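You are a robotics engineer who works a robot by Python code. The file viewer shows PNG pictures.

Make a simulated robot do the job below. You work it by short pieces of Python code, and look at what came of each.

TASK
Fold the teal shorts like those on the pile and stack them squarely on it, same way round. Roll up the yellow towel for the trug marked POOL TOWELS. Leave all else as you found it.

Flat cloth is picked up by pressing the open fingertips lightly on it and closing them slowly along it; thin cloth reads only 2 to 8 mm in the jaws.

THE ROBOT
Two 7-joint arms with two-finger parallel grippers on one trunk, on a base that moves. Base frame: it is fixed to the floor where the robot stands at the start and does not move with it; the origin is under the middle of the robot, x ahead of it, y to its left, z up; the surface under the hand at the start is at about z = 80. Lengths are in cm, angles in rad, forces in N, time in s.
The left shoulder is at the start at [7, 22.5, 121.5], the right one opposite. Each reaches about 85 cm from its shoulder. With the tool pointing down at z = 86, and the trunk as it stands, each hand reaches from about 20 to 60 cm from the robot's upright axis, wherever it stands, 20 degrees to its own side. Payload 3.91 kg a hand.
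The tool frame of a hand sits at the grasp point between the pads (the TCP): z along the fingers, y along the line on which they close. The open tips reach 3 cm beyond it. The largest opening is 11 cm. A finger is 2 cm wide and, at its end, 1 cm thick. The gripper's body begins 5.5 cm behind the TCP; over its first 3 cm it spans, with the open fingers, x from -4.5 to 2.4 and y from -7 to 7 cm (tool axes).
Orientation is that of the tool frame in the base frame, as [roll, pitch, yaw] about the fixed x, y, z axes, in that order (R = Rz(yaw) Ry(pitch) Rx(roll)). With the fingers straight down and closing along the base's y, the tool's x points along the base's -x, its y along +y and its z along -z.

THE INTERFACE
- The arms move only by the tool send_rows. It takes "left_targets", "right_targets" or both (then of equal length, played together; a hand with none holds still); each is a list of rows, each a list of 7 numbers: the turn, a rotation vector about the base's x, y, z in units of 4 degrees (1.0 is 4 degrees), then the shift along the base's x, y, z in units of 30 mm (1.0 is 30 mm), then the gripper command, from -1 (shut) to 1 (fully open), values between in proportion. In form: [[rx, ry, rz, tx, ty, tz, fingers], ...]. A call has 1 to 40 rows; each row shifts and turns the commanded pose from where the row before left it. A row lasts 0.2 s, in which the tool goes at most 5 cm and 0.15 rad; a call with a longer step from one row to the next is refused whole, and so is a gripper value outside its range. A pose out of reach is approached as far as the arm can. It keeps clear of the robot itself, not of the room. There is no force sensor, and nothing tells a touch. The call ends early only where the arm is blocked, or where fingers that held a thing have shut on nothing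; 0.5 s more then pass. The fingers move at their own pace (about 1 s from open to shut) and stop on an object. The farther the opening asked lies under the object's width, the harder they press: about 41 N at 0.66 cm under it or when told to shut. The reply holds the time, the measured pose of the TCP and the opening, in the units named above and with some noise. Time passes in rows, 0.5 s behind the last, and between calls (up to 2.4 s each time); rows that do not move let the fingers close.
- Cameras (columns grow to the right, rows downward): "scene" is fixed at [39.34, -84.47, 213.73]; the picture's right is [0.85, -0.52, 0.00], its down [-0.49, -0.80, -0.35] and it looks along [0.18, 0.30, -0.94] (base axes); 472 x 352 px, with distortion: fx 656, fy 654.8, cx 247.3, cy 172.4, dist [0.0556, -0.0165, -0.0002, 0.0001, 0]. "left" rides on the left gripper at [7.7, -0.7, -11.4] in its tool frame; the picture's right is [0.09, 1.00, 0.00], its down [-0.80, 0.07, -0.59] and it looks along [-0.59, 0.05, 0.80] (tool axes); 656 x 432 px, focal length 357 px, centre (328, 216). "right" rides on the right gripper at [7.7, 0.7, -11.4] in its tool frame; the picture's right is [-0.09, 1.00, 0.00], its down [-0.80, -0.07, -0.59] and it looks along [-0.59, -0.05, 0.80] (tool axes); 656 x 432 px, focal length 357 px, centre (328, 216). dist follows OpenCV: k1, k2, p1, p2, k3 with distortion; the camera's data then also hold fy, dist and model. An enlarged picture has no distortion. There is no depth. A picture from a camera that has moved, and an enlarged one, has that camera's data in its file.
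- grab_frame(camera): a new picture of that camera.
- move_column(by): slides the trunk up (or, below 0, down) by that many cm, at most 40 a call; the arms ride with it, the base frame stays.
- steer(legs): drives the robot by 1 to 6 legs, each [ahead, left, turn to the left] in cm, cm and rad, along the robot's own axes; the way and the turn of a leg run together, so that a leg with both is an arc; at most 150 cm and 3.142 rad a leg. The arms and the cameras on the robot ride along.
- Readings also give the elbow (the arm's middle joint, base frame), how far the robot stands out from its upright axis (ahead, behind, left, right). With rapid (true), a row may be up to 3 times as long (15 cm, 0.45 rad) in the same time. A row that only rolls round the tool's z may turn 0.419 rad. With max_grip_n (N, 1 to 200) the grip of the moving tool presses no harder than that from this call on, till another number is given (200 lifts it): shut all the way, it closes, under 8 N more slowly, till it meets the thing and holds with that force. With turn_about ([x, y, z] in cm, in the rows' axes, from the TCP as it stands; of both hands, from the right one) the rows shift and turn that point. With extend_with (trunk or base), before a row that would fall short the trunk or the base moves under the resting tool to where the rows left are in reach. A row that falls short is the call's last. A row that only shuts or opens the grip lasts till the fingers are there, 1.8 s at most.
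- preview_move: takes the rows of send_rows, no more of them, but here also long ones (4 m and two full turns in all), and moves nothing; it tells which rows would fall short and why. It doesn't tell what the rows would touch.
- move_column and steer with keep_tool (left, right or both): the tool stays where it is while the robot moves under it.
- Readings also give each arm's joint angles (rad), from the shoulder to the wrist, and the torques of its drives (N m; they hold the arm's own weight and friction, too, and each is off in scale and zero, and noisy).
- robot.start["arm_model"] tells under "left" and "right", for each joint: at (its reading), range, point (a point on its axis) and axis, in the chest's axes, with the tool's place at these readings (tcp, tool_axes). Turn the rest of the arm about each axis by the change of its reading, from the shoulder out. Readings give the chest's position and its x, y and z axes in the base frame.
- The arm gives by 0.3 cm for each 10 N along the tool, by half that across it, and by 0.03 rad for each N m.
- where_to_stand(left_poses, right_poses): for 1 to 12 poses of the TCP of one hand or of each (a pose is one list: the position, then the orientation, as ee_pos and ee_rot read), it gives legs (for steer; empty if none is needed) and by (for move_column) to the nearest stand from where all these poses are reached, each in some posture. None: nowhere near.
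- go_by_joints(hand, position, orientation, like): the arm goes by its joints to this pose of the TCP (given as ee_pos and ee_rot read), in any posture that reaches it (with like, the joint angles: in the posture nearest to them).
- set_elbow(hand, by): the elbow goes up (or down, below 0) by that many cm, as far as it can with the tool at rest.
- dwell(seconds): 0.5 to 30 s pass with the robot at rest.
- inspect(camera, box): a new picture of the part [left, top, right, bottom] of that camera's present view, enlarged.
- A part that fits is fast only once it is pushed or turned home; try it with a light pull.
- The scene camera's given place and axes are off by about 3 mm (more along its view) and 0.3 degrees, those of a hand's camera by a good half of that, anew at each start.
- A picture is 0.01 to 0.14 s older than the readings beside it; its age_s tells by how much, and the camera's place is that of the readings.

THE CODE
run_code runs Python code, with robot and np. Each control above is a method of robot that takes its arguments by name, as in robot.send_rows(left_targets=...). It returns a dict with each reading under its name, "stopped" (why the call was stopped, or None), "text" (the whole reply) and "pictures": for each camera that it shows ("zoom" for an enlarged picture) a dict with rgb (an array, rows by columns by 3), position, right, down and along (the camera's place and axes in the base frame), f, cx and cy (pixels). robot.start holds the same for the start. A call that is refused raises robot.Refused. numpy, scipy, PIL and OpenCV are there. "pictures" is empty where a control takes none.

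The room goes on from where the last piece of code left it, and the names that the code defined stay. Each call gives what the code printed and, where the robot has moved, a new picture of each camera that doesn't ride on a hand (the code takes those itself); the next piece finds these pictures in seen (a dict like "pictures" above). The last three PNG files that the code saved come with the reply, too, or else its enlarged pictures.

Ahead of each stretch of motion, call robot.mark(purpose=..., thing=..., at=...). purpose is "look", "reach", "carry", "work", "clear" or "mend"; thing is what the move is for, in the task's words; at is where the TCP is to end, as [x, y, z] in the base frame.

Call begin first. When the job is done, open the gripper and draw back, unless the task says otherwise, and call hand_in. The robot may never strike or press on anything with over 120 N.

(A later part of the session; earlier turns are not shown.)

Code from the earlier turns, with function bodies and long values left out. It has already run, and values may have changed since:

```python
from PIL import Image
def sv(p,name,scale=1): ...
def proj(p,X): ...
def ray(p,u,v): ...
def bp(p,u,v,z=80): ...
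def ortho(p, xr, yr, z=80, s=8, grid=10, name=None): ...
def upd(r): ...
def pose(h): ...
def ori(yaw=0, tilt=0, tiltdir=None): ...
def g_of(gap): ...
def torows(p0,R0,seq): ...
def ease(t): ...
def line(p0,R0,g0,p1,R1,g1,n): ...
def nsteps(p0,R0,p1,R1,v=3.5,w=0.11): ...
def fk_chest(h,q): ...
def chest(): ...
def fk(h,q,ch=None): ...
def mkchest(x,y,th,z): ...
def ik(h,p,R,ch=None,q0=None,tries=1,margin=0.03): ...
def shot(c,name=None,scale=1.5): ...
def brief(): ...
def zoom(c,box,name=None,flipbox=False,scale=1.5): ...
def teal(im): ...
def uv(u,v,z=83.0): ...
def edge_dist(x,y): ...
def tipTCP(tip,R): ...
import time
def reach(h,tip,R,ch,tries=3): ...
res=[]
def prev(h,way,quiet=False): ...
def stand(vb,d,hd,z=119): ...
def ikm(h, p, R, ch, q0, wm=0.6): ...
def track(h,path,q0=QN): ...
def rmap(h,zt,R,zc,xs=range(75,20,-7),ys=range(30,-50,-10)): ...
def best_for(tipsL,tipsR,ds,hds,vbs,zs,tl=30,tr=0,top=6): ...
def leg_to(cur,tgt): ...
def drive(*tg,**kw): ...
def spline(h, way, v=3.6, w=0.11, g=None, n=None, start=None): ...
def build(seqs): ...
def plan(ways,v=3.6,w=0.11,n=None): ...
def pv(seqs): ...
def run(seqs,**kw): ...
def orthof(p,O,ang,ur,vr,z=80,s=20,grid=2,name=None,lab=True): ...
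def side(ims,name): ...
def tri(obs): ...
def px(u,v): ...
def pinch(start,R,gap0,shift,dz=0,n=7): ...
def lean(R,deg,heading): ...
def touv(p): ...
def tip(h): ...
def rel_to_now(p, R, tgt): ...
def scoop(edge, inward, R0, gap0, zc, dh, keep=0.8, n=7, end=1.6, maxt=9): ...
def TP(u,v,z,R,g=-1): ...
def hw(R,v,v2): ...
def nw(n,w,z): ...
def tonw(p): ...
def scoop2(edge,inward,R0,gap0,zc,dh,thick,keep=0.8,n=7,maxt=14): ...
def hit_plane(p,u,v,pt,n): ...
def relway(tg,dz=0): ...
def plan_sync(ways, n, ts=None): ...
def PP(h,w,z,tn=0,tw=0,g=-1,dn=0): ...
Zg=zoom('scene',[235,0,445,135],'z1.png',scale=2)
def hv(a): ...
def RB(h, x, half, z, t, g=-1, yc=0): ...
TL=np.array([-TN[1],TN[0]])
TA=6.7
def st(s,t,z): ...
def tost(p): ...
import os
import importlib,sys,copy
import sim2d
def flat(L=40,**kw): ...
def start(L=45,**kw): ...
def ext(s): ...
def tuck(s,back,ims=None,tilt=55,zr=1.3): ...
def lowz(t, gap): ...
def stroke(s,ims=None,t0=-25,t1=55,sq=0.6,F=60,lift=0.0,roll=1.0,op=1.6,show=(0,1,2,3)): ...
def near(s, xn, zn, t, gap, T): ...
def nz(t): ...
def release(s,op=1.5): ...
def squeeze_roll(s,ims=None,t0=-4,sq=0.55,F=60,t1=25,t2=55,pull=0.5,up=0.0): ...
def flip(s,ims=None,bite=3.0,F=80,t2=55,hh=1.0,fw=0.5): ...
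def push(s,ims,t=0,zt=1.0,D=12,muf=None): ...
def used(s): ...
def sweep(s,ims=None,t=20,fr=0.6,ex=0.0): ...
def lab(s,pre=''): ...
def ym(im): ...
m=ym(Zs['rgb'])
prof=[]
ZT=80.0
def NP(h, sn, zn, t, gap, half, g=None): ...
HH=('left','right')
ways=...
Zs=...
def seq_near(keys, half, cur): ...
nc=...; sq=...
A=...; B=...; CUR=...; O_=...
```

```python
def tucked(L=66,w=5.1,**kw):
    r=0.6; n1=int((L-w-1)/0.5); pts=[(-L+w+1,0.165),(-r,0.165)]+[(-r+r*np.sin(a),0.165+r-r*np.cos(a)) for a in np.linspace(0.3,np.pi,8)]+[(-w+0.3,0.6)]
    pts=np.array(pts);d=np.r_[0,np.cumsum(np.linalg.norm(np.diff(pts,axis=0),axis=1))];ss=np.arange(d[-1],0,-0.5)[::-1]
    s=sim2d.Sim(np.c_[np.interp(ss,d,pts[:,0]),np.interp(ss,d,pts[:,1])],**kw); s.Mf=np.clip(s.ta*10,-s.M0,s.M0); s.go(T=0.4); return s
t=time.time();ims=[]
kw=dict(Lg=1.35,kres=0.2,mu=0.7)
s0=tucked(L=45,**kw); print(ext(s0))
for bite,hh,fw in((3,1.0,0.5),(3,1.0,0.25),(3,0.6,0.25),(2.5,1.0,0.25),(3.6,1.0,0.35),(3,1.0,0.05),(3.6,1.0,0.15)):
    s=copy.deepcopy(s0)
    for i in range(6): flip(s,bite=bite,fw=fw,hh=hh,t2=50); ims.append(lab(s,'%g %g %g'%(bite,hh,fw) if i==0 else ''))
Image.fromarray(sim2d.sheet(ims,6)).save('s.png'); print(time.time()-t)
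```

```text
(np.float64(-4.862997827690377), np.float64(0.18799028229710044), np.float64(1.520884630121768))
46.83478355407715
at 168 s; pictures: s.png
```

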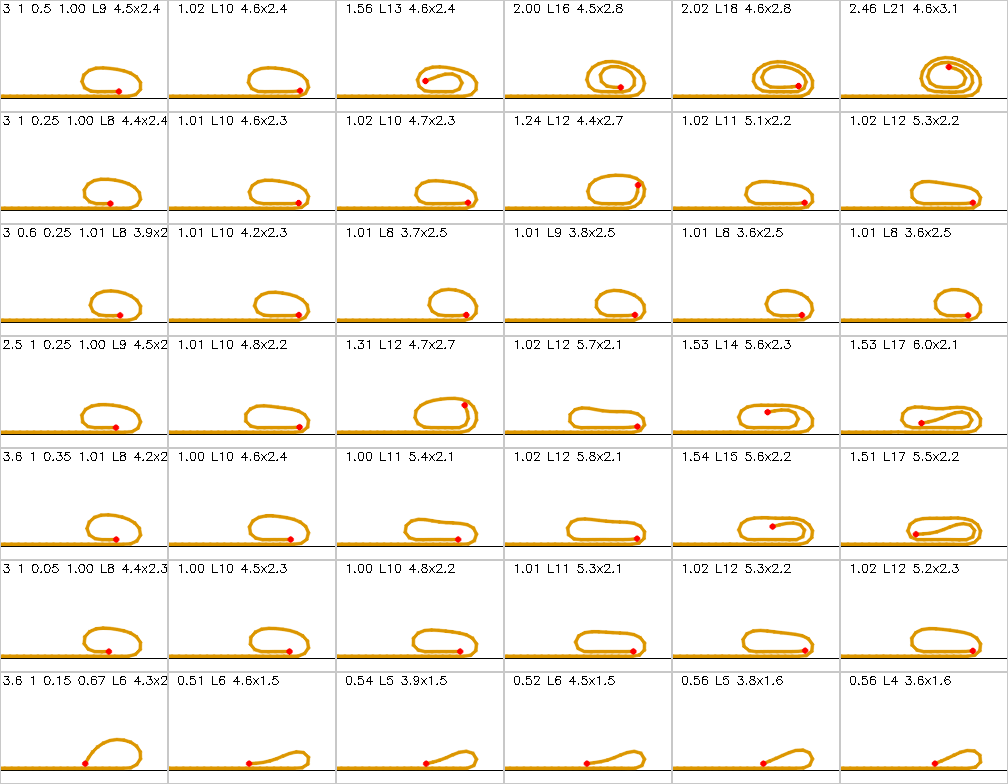

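```python
def smooth_near(keys,n,half,cur,g=-1):
    # a rounded path through keys (sn,zn,t,gap) for both hands
    from scipy.interpolate import PchipInterpolator
    out={};nc={}
    for j,h in enumerate(HH):
        K=np.array([cur[h]]+[[ (k[i][j] if hasattr(k[i],'__len__') else k[i]) for i in range(4)] for k in keys],float)
        if j==0:
            L=np.maximum(np.hypot(*np.diff(K[:,:2],axis=0).T)/2.0,np.abs(np.diff(K[:,2]))/6.5)+1e-3; T=np.r_[0,np.cumsum(L)]/L.sum()
        f=PchipInterpolator(T,K); e=lambda t:0.75*t+0.25*t*t*(3-2*t)
        out[h]=[NP(h,*f(e(i/n)),half,g) for i in range(1,n+1)]; nc[h]=K[-1].tolist()
    return out,nc
def cat(*sq): return {h:sum((s[h] for s in sq),[]) for h in HH}
def view(sr=(26,46),z=81.2):
    global A,B
    A=shot('left','l.png');B=shot('right','r.png')
    side([orthof(A,O_,TA,sr,(6,22),z=z,s=28),orthof(B,O_,TA,sr,(-22,-6),z=z,s=28)],'o.png')
HF=12.3
s1,c1=seq_near([((38.3,38.5),3.0,-9,3.6,2),((38.3,38.5),0.38,-9,3.6,3),((38.3,38.5),0.38,-9,3.6,1)],HF,CUR)
s2,c2=seq_near([((38.3,38.5),0.38,-13,1.6,4),((38.3,38.5),0.38,-15,0.8,1,-1),((38.3,38.5),0.38,-15,0.8,2,-1)],HF,c1)
s3,c3=smooth_near([((37.7,37.9),3.1,15,0.8),(35.0,2.75,38,0.8),(33.8,1.15,50,0.8)],13,HF,c2)
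if pv(cat(s1,s2,s3)):
    robot.mark(purpose='work',thing='the yellow towel',at=s3['right'][-1][0].tolist())
    sq=cat(s1,s2); run(sq,max_grip_n=16); CMD={h:sq[h][-1][:2] for h in sq}; CUR=c2
    view()
```

```text
preview: every row is in reach
left err [ 0.04 -0.13  0.27] rot 0.008 gap 0.57 q [1.433, 0.333, -1.96, 1.213, -1.276, 0.232, 0.89]
right err [0.09 0.13 0.27] rot 0.003 gap 0.57 q [1.447, 0.29, -1.993, 1.185, -1.262, 0.262, 0.902]
at 171 s; pictures: scene, l.png, r.png, o.png
```

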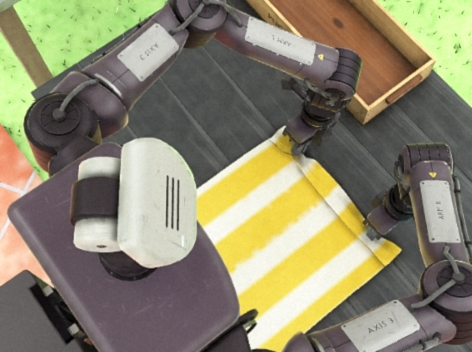

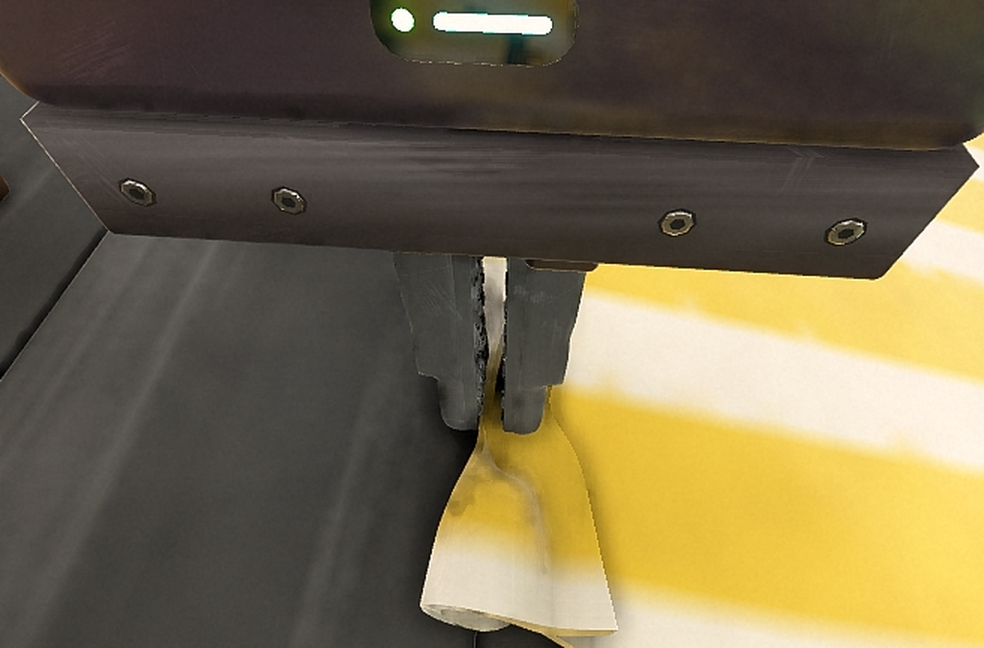

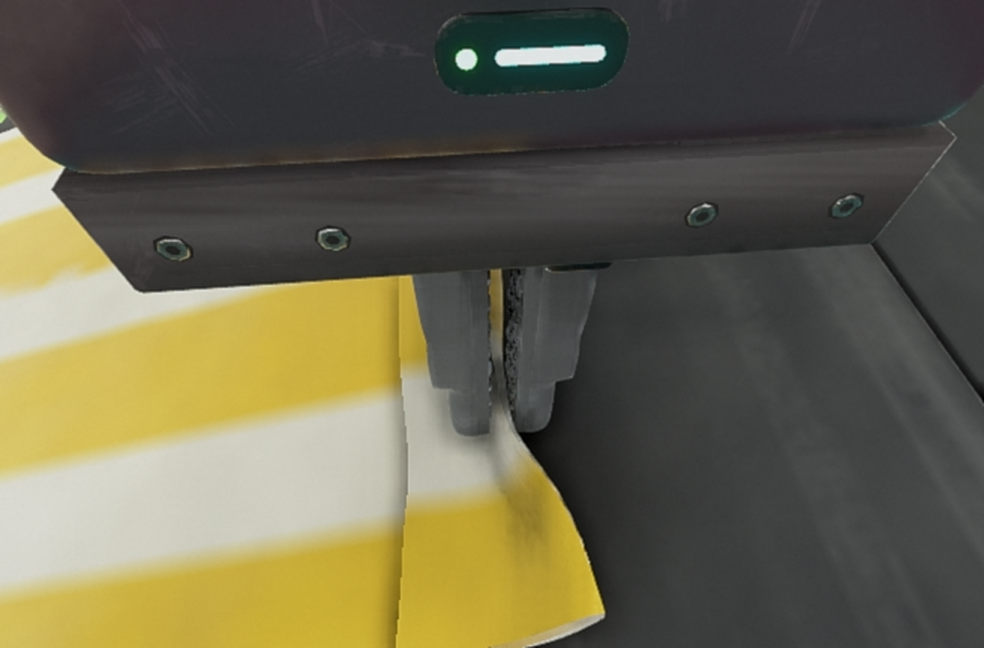

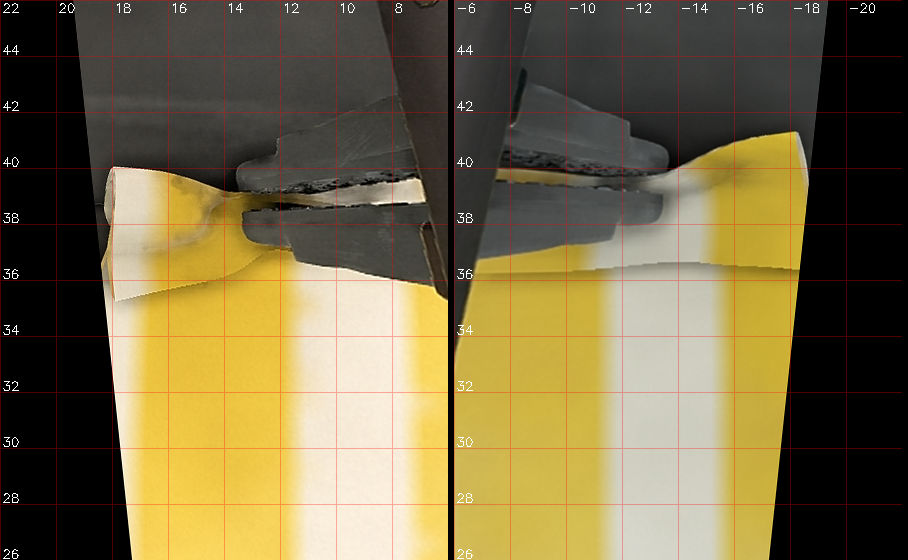

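```python
s3,c3=smooth_near([((38.2,38.3),2.2,0,0.6),((37.3,37.3),3.3,20,0.6)],7,HF+0.15,CUR)
if pv(s3):
    robot.mark(purpose='work',thing='the yellow towel',at=s3['right'][-1][0].tolist())
    run(s3); CMD={h:s3[h][-1][:2] for h in s3}; CUR=c3
    A=shot('left','l.png');B=shot('right','r.png'); Zs=zoom('scene',[250,100,430,280],'z1.png',scale=2)
```

```text
preview: every row is in reach
left err [ 0.06 -0.07  0.03] rot 0.009 gap 0.49 q [1.499, 0.644, -2.007, 1.93, -1.009, -0.545, 1.204]
right err [0.08 0.08 0.04] rot 0.006 gap 0.44 q [1.525, 0.6, -2.04, 1.923, -0.991, -0.538, 1.236]
at 173 s; pictures: scene, l.png, r.png, z1.png
```

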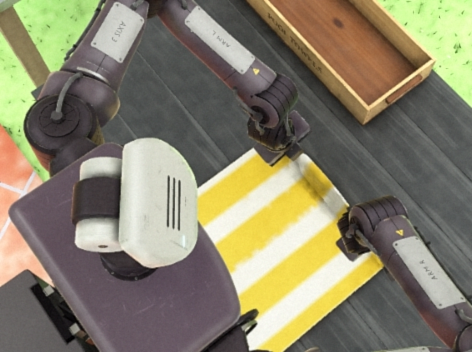

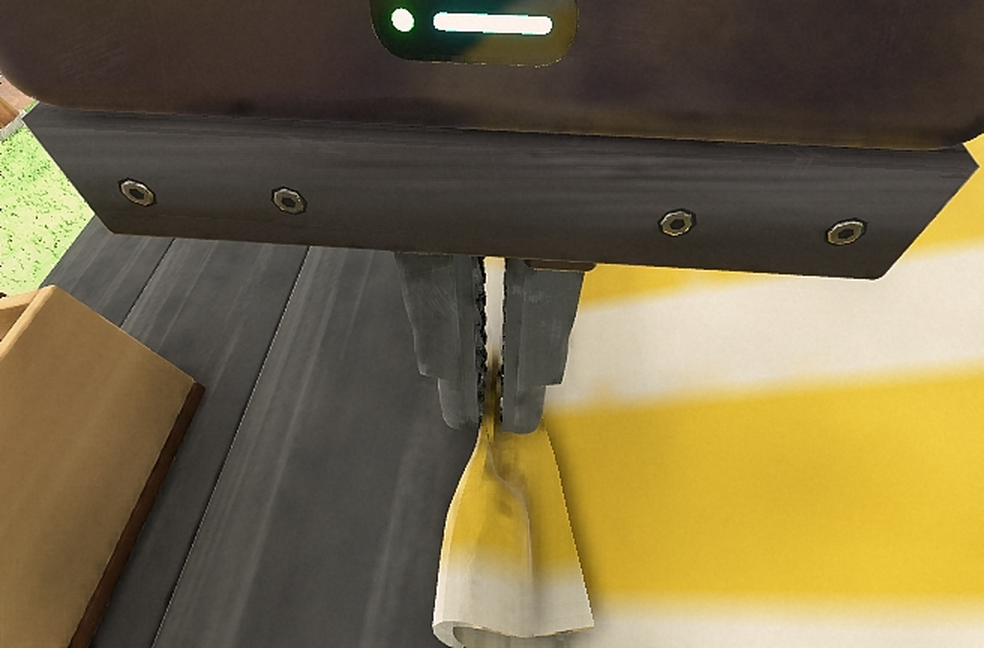

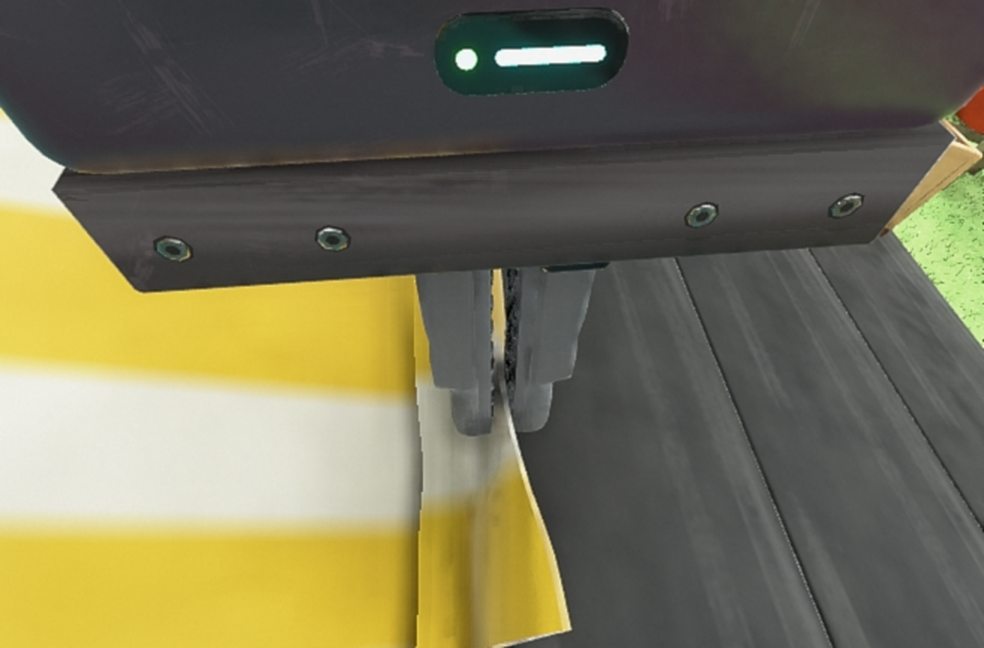

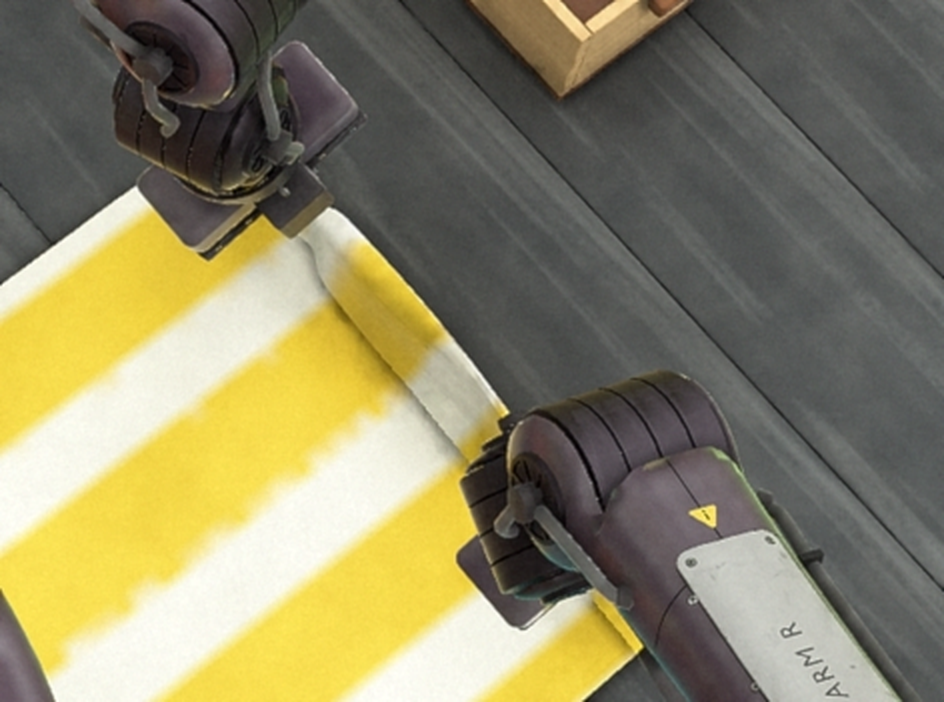

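```python
s3,c3=smooth_near([(36.0,4.1,42,0.5),(34.7,3.0,52,0.5),(33.6,1.3,52,0.5)],12,HF+0.2,CUR)
if pv(s3):
    robot.mark(purpose='work',thing='the yellow towel',at=s3['right'][-1][0].tolist())
    run(s3); CMD={h:s3[h][-1][:2] for h in s3}; CUR=c3
    A=shot('left','l.png');B=shot('right','r.png'); Zs=zoom('scene',[240,100,420,290],'z1.png',scale=2)
```

```text
preview: every row is in reach
left err [ 0.14 -0.09  0.03] rot 0.003 gap 0.49 q [1.522, 0.23, -2.557, 2.04, -0.798, -1.342, 1.754]
right err [0.06 0.08 0.2 ] rot 0.009 gap 0.47 q [1.506, 0.346, -2.571, 2.065, -0.328, -1.386, 1.239]
at 177 s; pictures: scene, l.png, r.png, z1.png
```

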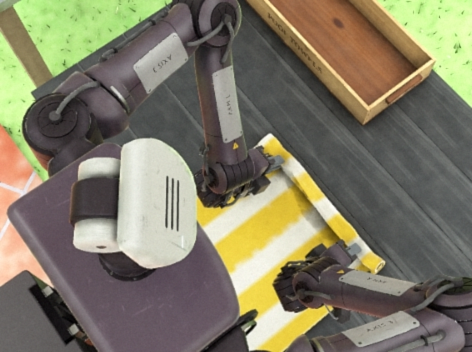

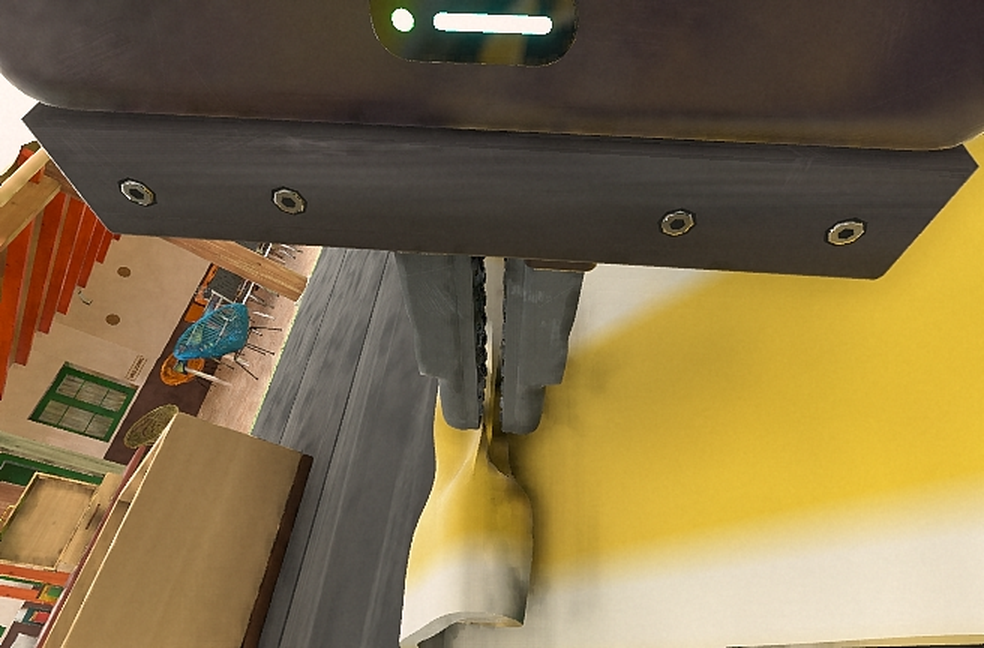

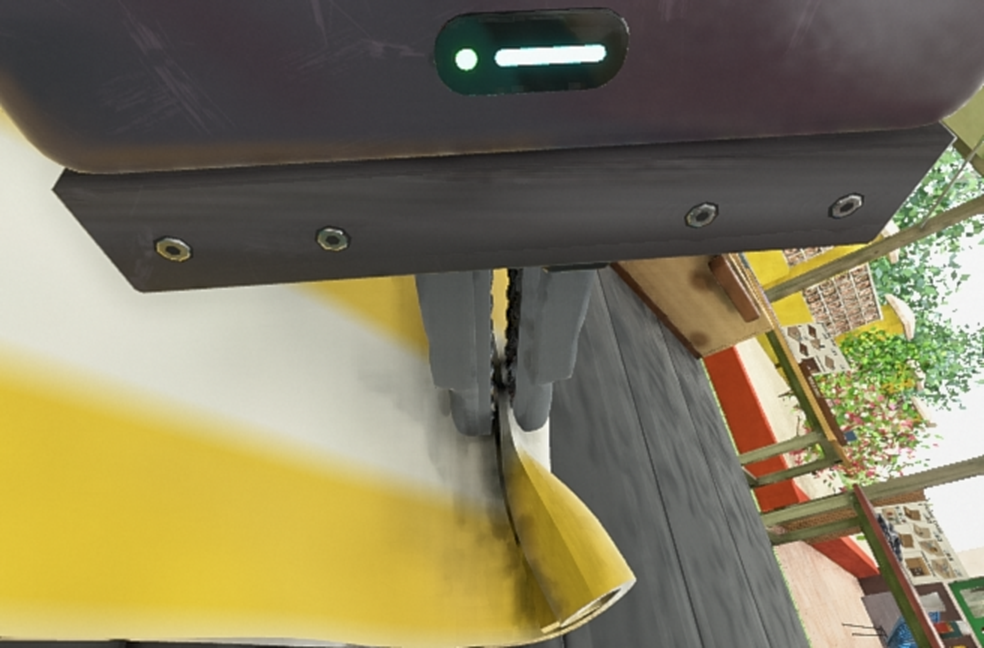

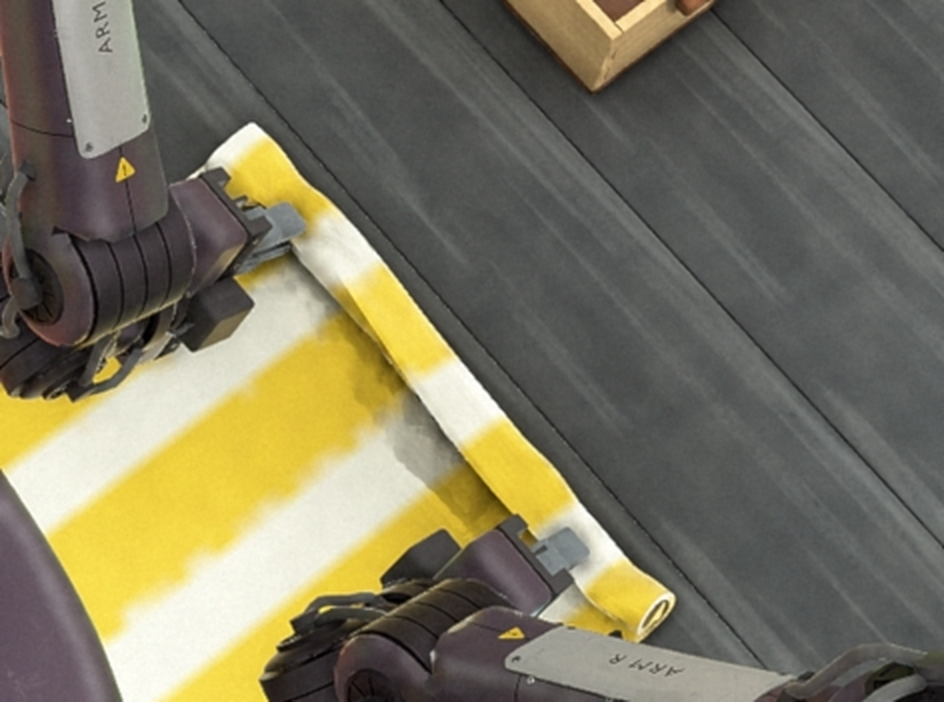

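```python
sq,nc=seq_near([(33.6,1.3,52,1.8,1),(33.6,1.3,51,3.4,2),(31.6,3.0,48,3.6,3),(32.0,6.0,25,3.6,4),(34,6.5,0,3.6,4)],HF+0.2,CUR)
if pv(sq):
    robot.mark(purpose='clear',thing='the yellow towel',at=sq['right'][-1][0].tolist())
    run(sq); CMD={h:sq[h][-1][:2] for h in sq}; CUR=nc
    view((24,44),81.4); Zs=zoom('scene',[240,100,420,290],'l.png',scale=2)
```

```text
preview: every row is in reach
left err [ 0.09 -0.02  0.03] rot 0.005 gap 3.69 q [1.717, 0.534, -2.108, 1.812, -1.089, 0.012, 1.25]
right err [ 0.12  0.02 -0.05] rot 0.006 gap 3.67 q [1.515, 0.569, -1.843, 1.759, -1.285, -0.11, 1.175]
at 180 s; pictures: scene, r.png, o.png, l.png
```

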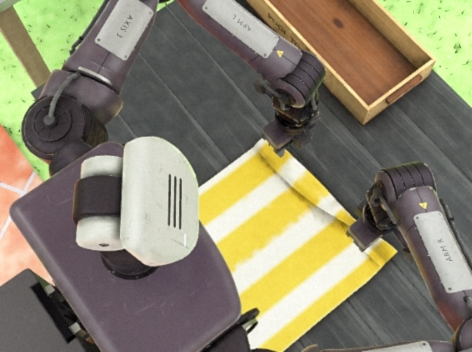

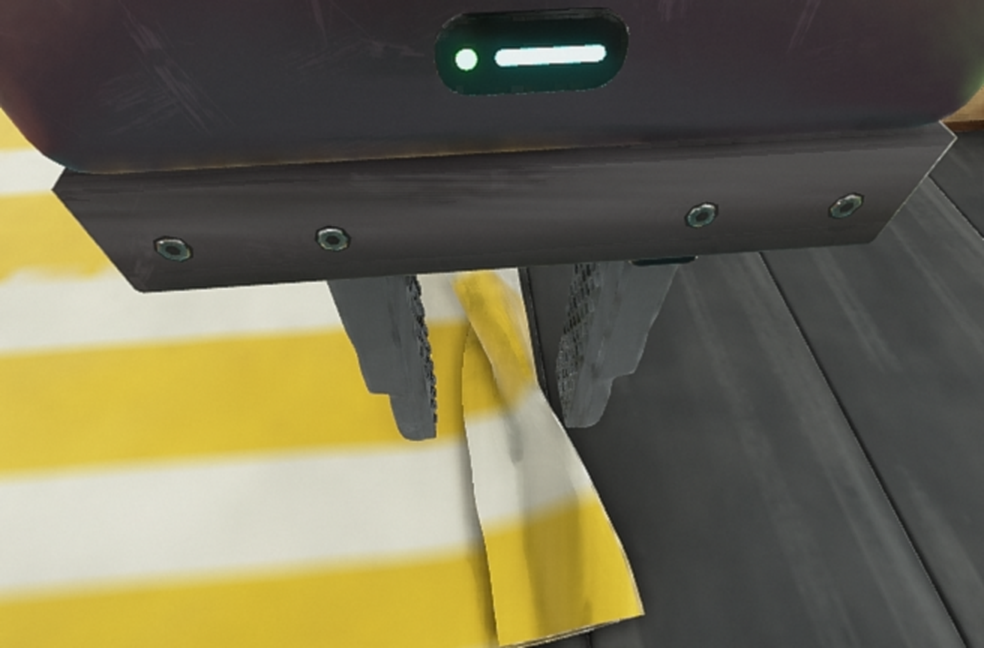

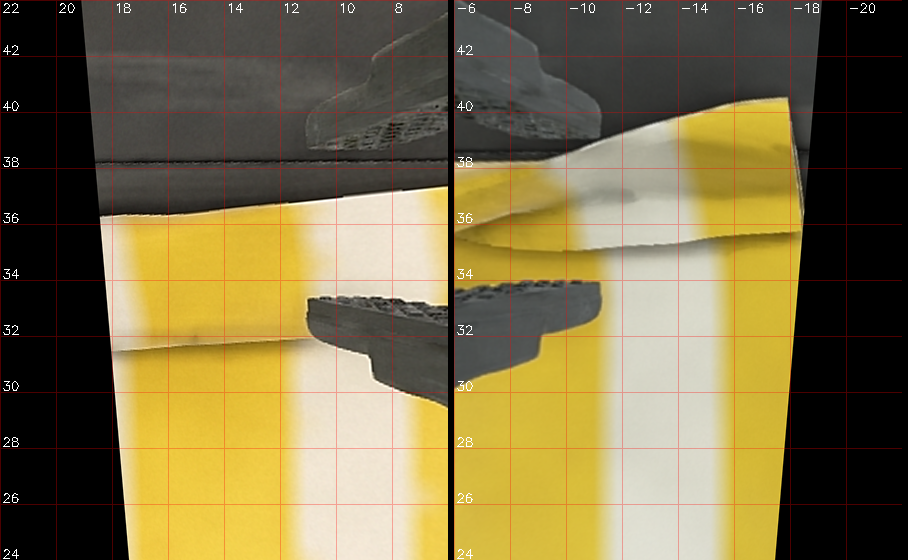

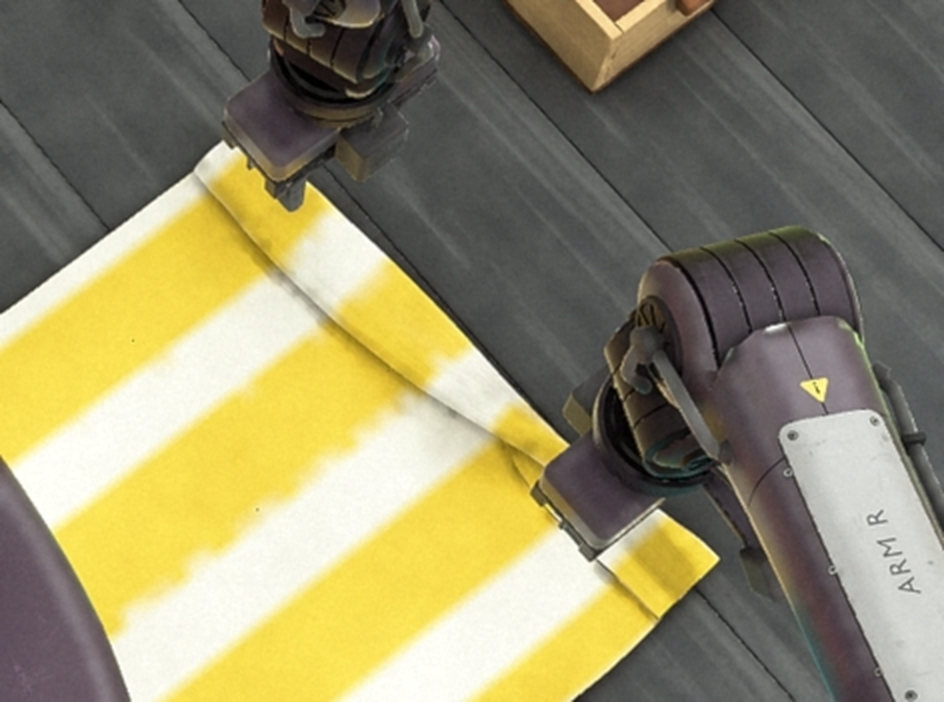

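```python
def only(sq,h): return {h:sq[h]}
def blend_half(sq,h,h0,h1):
    # spread a change of the side position over the rows
    sg=1 if h=='left' else -1; n=len(sq[h])
    sq[h]=[(p+np.r_[TL,0]*sg*(h0-h1)*(1-(i+1)/n),R,g) for i,(p,R,g) in enumerate(sq[h])]; return sq
HR=14.3
s1,c1=seq_near([(37.0,3.2,-9,3.7,3)],HR,CUR); s1=blend_half(s1,'right',HF+0.2,HR)
s1b,c1=seq_near([(37.0,0.38,-9,3.7,3),(37.0,0.38,-9,3.7,1)],HR,c1)
s2,c2=seq_near([(37.0,0.38,-13,1.6,4),(37.0,0.38,-15,0.6,1,-1),(37.0,0.38,-15,0.6,2,-1)],HR,c1)
s3,c3=smooth_near([(36.8,2.4,3,0.5),(35.6,3.9,28,0.5),(33.8,3.4,46,0.5),(32.2,1.25,50,0.5)],17,HR,c2)
sq=only(cat(s1,s1b,s2,s3),'right')
if pv(sq):
    robot.mark(purpose='mend',thing='the yellow towel',at=s3['right'][-1][0].tolist())
    run(sq); CMD['right']=sq['right'][-1][:2]; CUR['right']=c3['right']
    B=shot('right','r.png'); Zs=zoom('scene',[240,100,420,290],'z1.png',scale=2)
```

```text
preview: right hand would fall short: row 30, 31 (row 30: joint 3 at its end (1 is at the shoulder); short by 0.6 cm and 0.017 rad; another posture of the arm reaches the last pose; with extend_with the robot looks for a place from which the rows are in reach)
at 180 s; pictures: scene
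```

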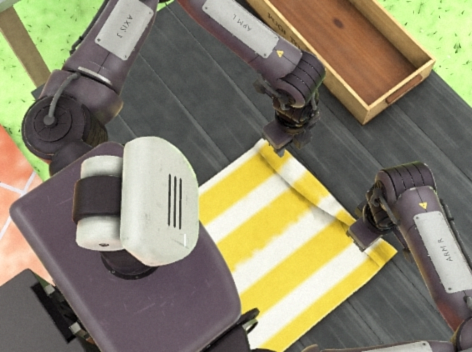

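```python
s3,c3=smooth_near([(36.8,2.4,3,0.5),(35.6,3.9,26,0.5),(33.8,3.4,42,0.5),(32.0,1.15,44,0.5)],16,HR,c2)
sq=only(cat(s1,s1b,s2,s3),'right')
if pv(sq):
    robot.mark(purpose='mend',thing='the yellow towel',at=s3['right'][-1][0].tolist())
    run(sq); CMD['right']=sq['right'][-1][:2]; CUR['right']=c3['right']
    B=shot('right','r.png'); Zs=zoom('scene',[240,100,420,290],'z1.png',scale=2)
```

```text
preview: every row is in reach
right err [0.09 0.01 0.04] rot 0.008 gap 0.55 q [1.52, 0.534, -2.527, 2.142, -0.276, -1.25, 1.042]
at 187 s; pictures: scene, r.png, z1.png
```

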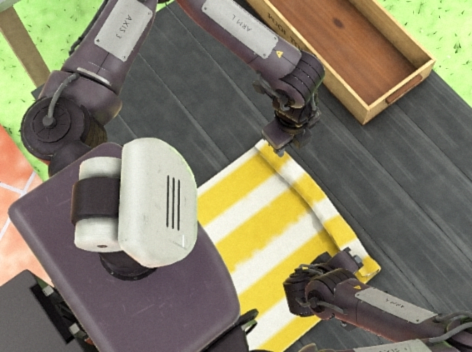

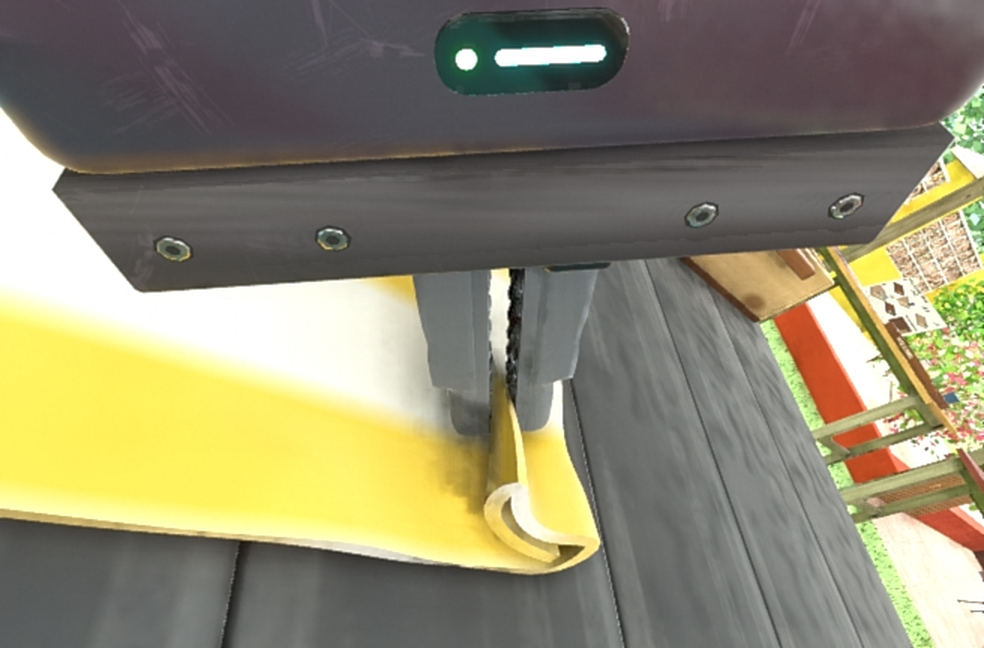

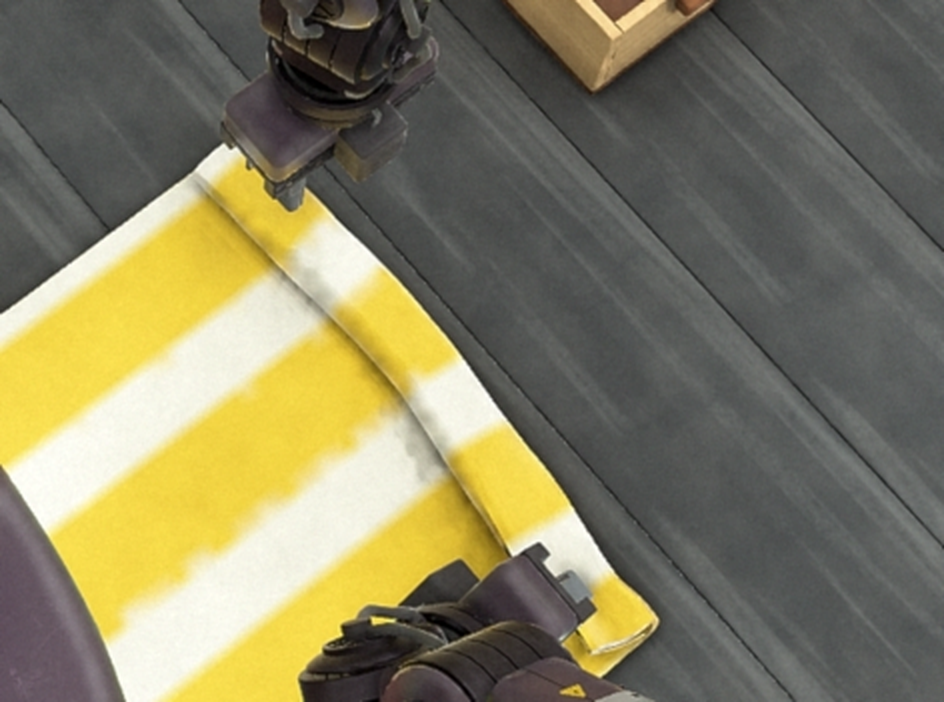

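```python
sq,nc=seq_near([(32.0,1.15,44,1.8,1),(32.0,1.15,43,3.4,2),(30.3,3.0,40,3.6,3),(31.0,6.0,20,3.6,4),(33,6.5,0,3.6,3)],HR,CUR)
sq=only(sq,'right')
if pv(sq):
    robot.mark(purpose='clear',thing='the yellow towel',at=sq['right'][-1][0].tolist())
    run(sq); CMD['right']=sq['right'][-1][:2]; CUR['right']=nc['right']
    view((24,44),81.4); Zs=zoom('scene',[240,100,420,290],'l.png',scale=2)
    orthof(Zs,O_,TA,(22,46),(-24,24),z=81.4,s=20,name='r.png')
```

```text
preview: every row is in reach
right err [ 0.09 -0.02  0.03] rot 0.004 gap 3.43 q [1.492, 0.646, -1.817, 1.815, -1.299, -0.134, 1.152]
at 190 s; pictures: scene, o.png, l.png, r.png
```

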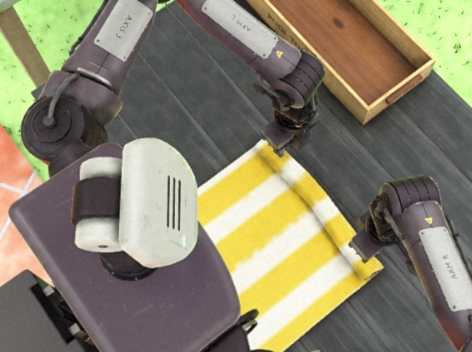

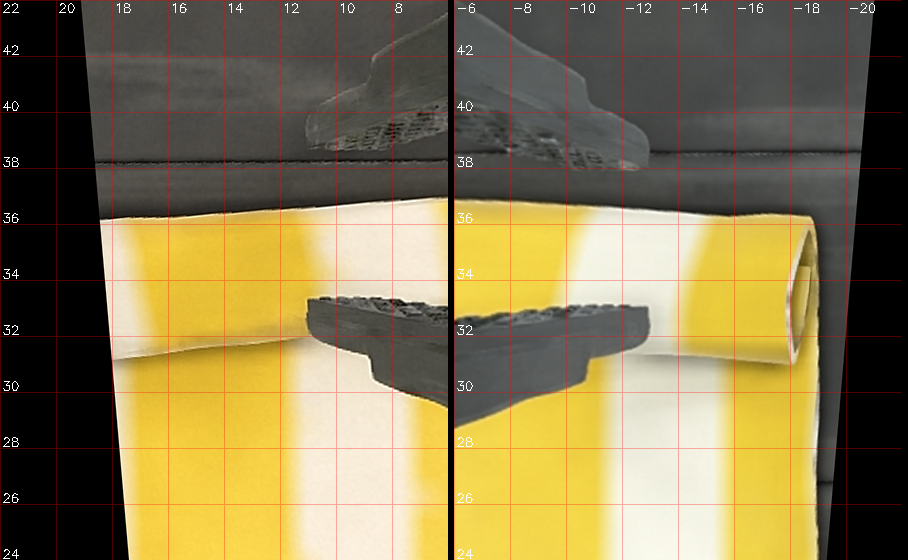

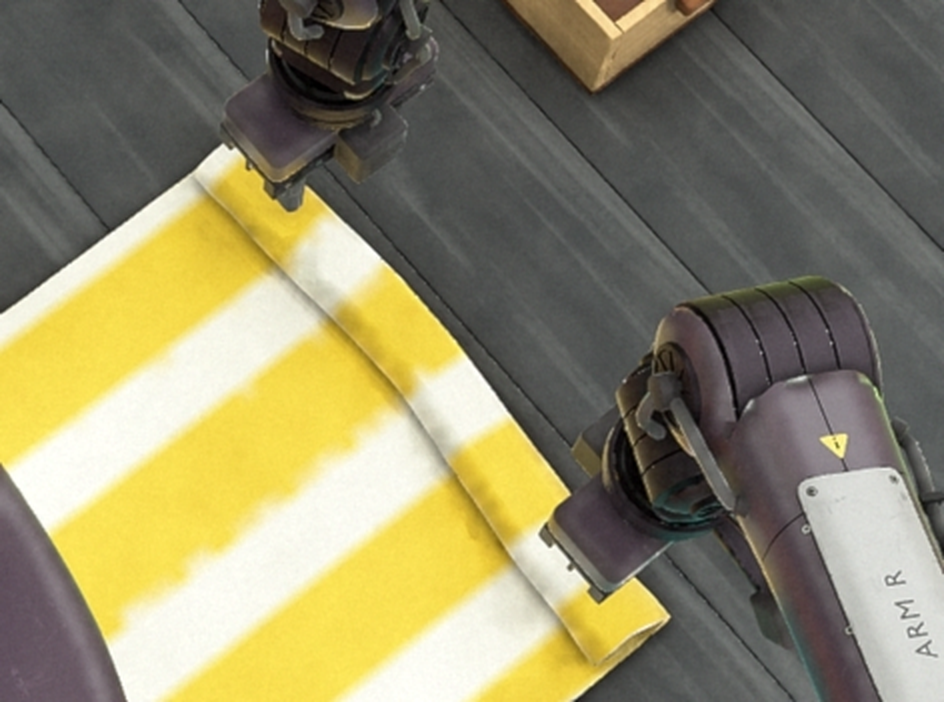

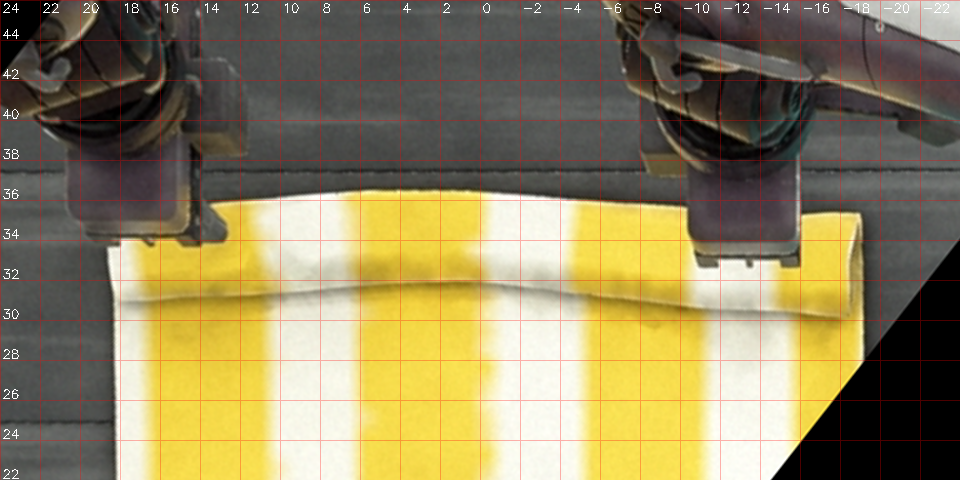

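```python
kw=dict(Lg=1.35,kres=0.2,mu=0.7,T=3.0)
s=tucked(L=71,**kw); flip(s,bite=3,fw=0.68,hh=1.2,t2=48); s1T=copy.deepcopy(s); print(ext(s),used(s))
def gripturn(s,ims=None,t0=-20,t1=48,F=60,pull=1.0,lift=0.6,fwd=0.6,sq=0.4):
    a,b,H=ext(s); w=b-a; cx=(a+b)/2; gp=w+0.8; s.Fmax=F
    s.g=np.array([cx,H+1,-3,gp]);s.gc=gp
    near(s,a-0.4,0.36,-np.degrees(0.3/gp),None,0.2)
    gq=max(0.6,sq*(w+H)/2); xn=a-0.4+0.3*(gp-gq)
    near(s,xn,0.36,-6,gq,0.35); gq=s.g[3]
    near(s,xn+pull*0.5,0.36+lift+gq*np.sin(np.radians(-t0)),t0,None,0.15)
    if ims is not None: ims.append(s.draw(cx-1,txt='gap %.1f'%gq))
    near(s,xn+pull+gq*0.3,nz(t1)+lift,t1,None,0.35)
    near(s,xn+pull-fwd*w,nz(t1),t1,None,0.25)
    if ims is not None: ims.append(s.draw(cx-1,txt='%.2f'%s.turns()))
    release(s)
def rest(s): return s.N*0.5-used(s)
t=time.time();ims=[]
def series(fn,nm,nmax=9):
    s=copy.deepcopy(s1T); out=[]
    for i in range(nmax):
        fn(s,i); out.append(lab(s,nm if i==0 else ''))
        if rest(s)<5: break
    return out+[np.full_like(out[0],255)]*(nmax-len(out))
ims+=series(lambda s,i:flip(s,bite=3,fw=0.7,hh=1.0,t2=48),'f.7')
ims+=series(lambda s,i:flip(s,bite=3,fw=0.55,hh=1.0,t2=48) if i<3 else sweep(s),'f+s')
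ims+=series(lambda s,i:gripturn(s),'g')
ims+=series(lambda s,i:gripturn(s,fwd=1.0,sq=0.3),'g2')
Image.fromarray(sim2d.sheet(ims,9)).save('s.png'); print(time.time()-t)
```

```text
(np.float64(-8.915700201418112), np.float64(-3.792243019887474), np.float64(2.2517704737343593)) 9.5
46.394495248794556
at 190 s; pictures: s.png
```

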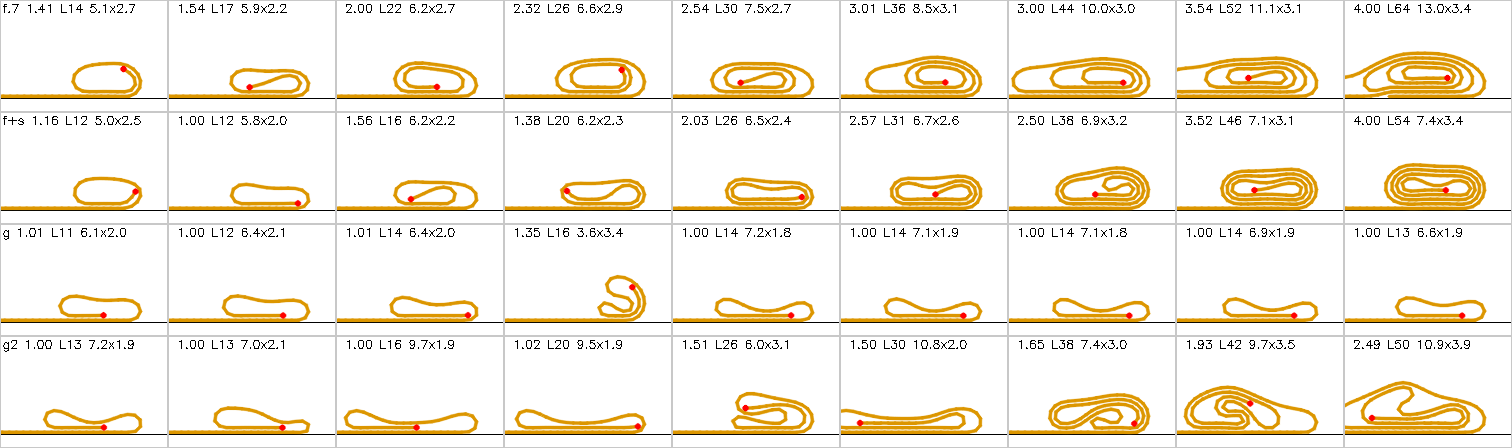

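```python
import inspect as _i, pickle, subprocess, textwrap
lib='''
import numpy as np, copy, pickle, sys
from sim2d import *
def ext(s):
    m=s.x[:,1]>0.42; X=s.x[m]; return X[:,0].min()-0.17,s.x[:,0].max()+0.17,s.x[:,1].max()+0.17
def used(s): return (s.N-np.nonzero(s.x[:,1]>0.3)[0][0])*0.5
def near(s,xn,zn,t,gap,T):
    z_,y_=s.frame(s.g); n0=s.g[:2]-y_*s.g[3]/2; t0=s.g[2]; g0=s.g[3]; k=int(T/s.dt)
    for j in range(1,k+1):
        a=j/k; tt=t0+(t-t0)*a; gc=g0+(gap-g0)*a if gap is not None else s.gc; n=n0+(np.array([xn,zn])-n0)*a
        ga=s.g[3]; y=np.array([np.cos(np.radians(tt)),np.sin(np.radians(tt))]); c=n+y*ga/2
        s.step([c[0],c[1],tt,gc])
    if gap is not None: s.gc=gap
def nz(t): return 0.36+max(0,0.8*np.sin(np.radians(t)))+max(0,(t-55)*0.035)
def release(s,op=1.5):
    z_,y_=s.frame(s.g); n=s.g[:2]-y_*s.g[3]/2
    near(s,n[0],n[1],s.g[2],s.g[3]+op,0.15); p=s.g[:2]-z_*3.5; s.go(x=p[0],z=p[1],T=0.2); s.go(z=12,T=0.08); s.go(T=0.3)
def gflip(s,bite,h1,dx1,t1,c2,h2,c3,pb,t2=48,op=2.6,ims=None):
    a,b,H=ext(s); s.Fmax=80; cx=(a+b)/2
    xn=b-bite; nl=int(((s.x[1:,0]-xn)*(s.x[:-1,0]-xn)<=0).sum()); zn=nl*0.32; gp=bite+0.4; t0=-np.degrees(np.arcsin(min(0.4,zn/gp)))
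    s.g=np.array([xn+gp/2,H+2,t0,gp]);s.gc=gp
    D=(lambda: ims.append(s.draw(cx-2,W=12,H=8))) if ims is not None else (lambda:0)
    near(s,xn,zn,t0,None,0.15); near(s,xn,zn,min(t0,-15),0.4,0.3);D()
    near(s,xn+dx1,zn+h1,t1,None,0.2);D()
    near(s,xn+dx1-c2*c3,h2,t2-6,None,0.2);D()
    near(s,xn+dx1-c3,nz(t2)+0.1,t2,None,0.2);D()
    if pb>0.2: near(s,xn+dx1-c3+pb,nz(t2)+0.1,t2,None,0.15)
    D();release(s,op);D()
def perim(s):
    a,b,H=ext(s); X=s.x[(s.x[:,0]>a+H/2)|(s.x[:,1]>0.42)]
    return cv2.arcLength(cv2.convexHull(np.float32(X)),True)
'''
open('lib2d.py','w').write(lib)
open('job1.py','w').write('''
from lib2d import *
seed=int(sys.argv[1]); SS=pickle.load(open(sys.argv[2],'rb')); rs=np.random.RandomState(seed)
lo=np.array([2,1,-1.5,-10,0.3,1.5,3,-1.5]);hi=np.array([4.6,4.5,3,30,0.9,4.5,8,2.5]); out=[]
for it in range(int(sys.argv[3])):
    p=rs.uniform(lo,hi); s=copy.deepcopy(SS[0])
    try:
        gflip(s,*p); a,b,H=ext(s); out.append((p,used(s),b-a,H,perim(s),s.turns()))
    except Exception as e: pass
    pickle.dump(out,open('res%d.pk'%seed,'wb'))
''')
def crop(s,L):
    n=int(L/0.5); q=sim2d.Sim(s.x[-n:],Lg=(s.kb*s.h)**(1/3),kres=s.M0/(s.kb*s.h),mu=s.mu,T=s.T+0.0); q.Mf=s.Mf[-(n-2):].copy(); q.mut=s.mut*(s.N/n); q.go(T=0.1); return q
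pickle.dump([crop(s1T,34)],open('st1.pk','wb'))
env=dict(os.environ,OMP_NUM_THREADS='1',OPENBLAS_NUM_THREADS='1')
t=time.time()
ps=[subprocess.Popen([sys.executable,'job1.py',str(k),'st1.pk','110'],env=env) for k in(1,2)]
for p_ in ps: p_.wait()
res=sum((pickle.load(open('res%d.pk'%k,'rb')) for k in(1,2)),[]); print(time.time()-t,len(res))
import lib2d; print('now',lib2d.perim(s1T))
res.sort(key=lambda r:-(r[1]-2.0*r[4]))
for r in res[:14]: print(r[0].round(1),np.round(r[1:],2))
```

```text
Traceback (most recent call last):
  File "code83", line 49, in <module>
    pickle.dump([crop(s1T,34)],open('st1.pk','wb'))
    ~~~~~~~~~~~^^^^^^^^^^^^^^^^^^^^^^^^^^^^^^^^^^^^
_pickle.PicklingError: Can't pickle <class 'sim2d.Sim'>: it's not the same object as sim2d.Sim
at 190 s; pictures: none, as the robot has not moved
```

```python
sys.modules['sim2d']=sim2d
def crop(s,L):
    n=int(L/0.5); q=sim2d.Sim(s.x[-n:],Lg=(s.kb*s.h)**(1/3),kres=s.M0/(s.kb*s.h),mu=s.mu,T=s.T+0.0); q.Mf=s.Mf[-(n-2):].copy(); q.mut=s.mut*(s.N/n); q.go(T=0.1); return q
pickle.dump([crop(s1T,34).__dict__],open('st1.pk','wb'))
open('job1.py','w').write('''
import sys,os; sys.path.insert(0,os.getcwd())
from lib2d import *
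seed=int(sys.argv[1]); SS=pickle.load(open(sys.argv[2],'rb')); rs=np.random.RandomState(seed)
lo=np.array([2,1,-1.5,-10,0.3,1.5,3,-1.5]);hi=np.array([4.6,4.5,3,30,0.9,4.5,8,2.5]); out=[]
for it in range(int(sys.argv[3])):
    p=rs.uniform(lo,hi); s=Sim.__new__(Sim); s.__dict__=copy.deepcopy(SS[0])
    try:
        gflip(s,*p); a,b,H=ext(s); out.append((p,used(s),b-a,H,perim(s),s.turns()))
    except Exception as e: pass
    pickle.dump(out,open('res%d.pk'%seed,'wb'))
''')
env=dict(os.environ,OMP_NUM_THREADS='1',OPENBLAS_NUM_THREADS='1')
t=time.time()
ps=[subprocess.Popen([sys.executable,'job1.py',str(k),'st1.pk','100'],env=env) for k in(1,2)]
for p_ in ps: p_.wait()
res=sum((pickle.load(open('res%d.pk'%k,'rb')) for k in(1,2)),[]); print(time.time()-t,len(res))
L2D={}; exec(lib.replace('from sim2d import *','import cv2'),L2D); print('now',L2D['perim'](s1T))
res.sort(key=lambda r:-(r[1]-2.0*r[4]))
for r in res[:14]: print(r[0].round(1),np.round(r[1:],2))
```

```text
94.34551668167114 200
now 11.404367506504059
[ 2.5  3.1 -1.  -6.2  0.3  2.1  5.4 -0.9] [13.5   5.07  2.74 11.76  1.42]
[ 2.3  1.3  2.3 -3.2  0.6  3.4  7.7 -0.3] [13.5   5.22  2.71 11.99  1.42]
[ 2.7  1.4 -0.6 10.   0.7  2.1  4.2  1.9] [10.5   4.66  2.33 10.55  1.01]
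[4.5 2.9 1.6 2.6 0.7 4.  3.1 1.5] [10.    4.57  2.29 10.36  1.  ]
[ 2.1  1.4  0.5 -1.2  0.8  3.7  6.6  1.6] [11.    4.87  2.31 10.91  1.02]
[ 2.8  1.6  0.3 -0.3  0.5  4.4  4.6  2.4] [10.5   4.78  2.22 10.68  1.03]
[ 4.5  3.2  2.3 -9.7  0.9  1.7  4.6  2.3] [10.    4.66  2.25 10.48  1.  ]
[ 2.4  2.2 -0.6 -7.5  0.4  3.   3.3  2.2] [11.    4.98  2.21 11.02  1.02]
[ 2.3  2.6 -0.2 -5.8  0.8  2.1  5.3  1. ] [11.    4.95  2.31 11.02  1.02]
[ 2.5  1.3 -0.6  7.2  0.7  1.8  6.6 -1.1] [14.    5.58  2.58 12.55  1.46]
[ 2.8  2.1 -0.4 28.1  0.5  1.5  5.5  1.3] [11.    5.02  2.24 11.13  1.02]
[2.7 1.9 1.3 3.8 0.8 2.8 6.9 2.5] [10.5   4.79  2.32 10.89  1.01]
[ 2.8  1.9  1.3 11.2  0.4  3.   3.9  1.6] [11.5   5.13  2.26 11.45  1.01]
[ 2.5  1.8 -0.   6.6  0.4  4.3  5.2  2.3] [10.5   4.89  2.31 10.96  1.  ]
at 190 s; pictures: none, as the robot has not moved
```

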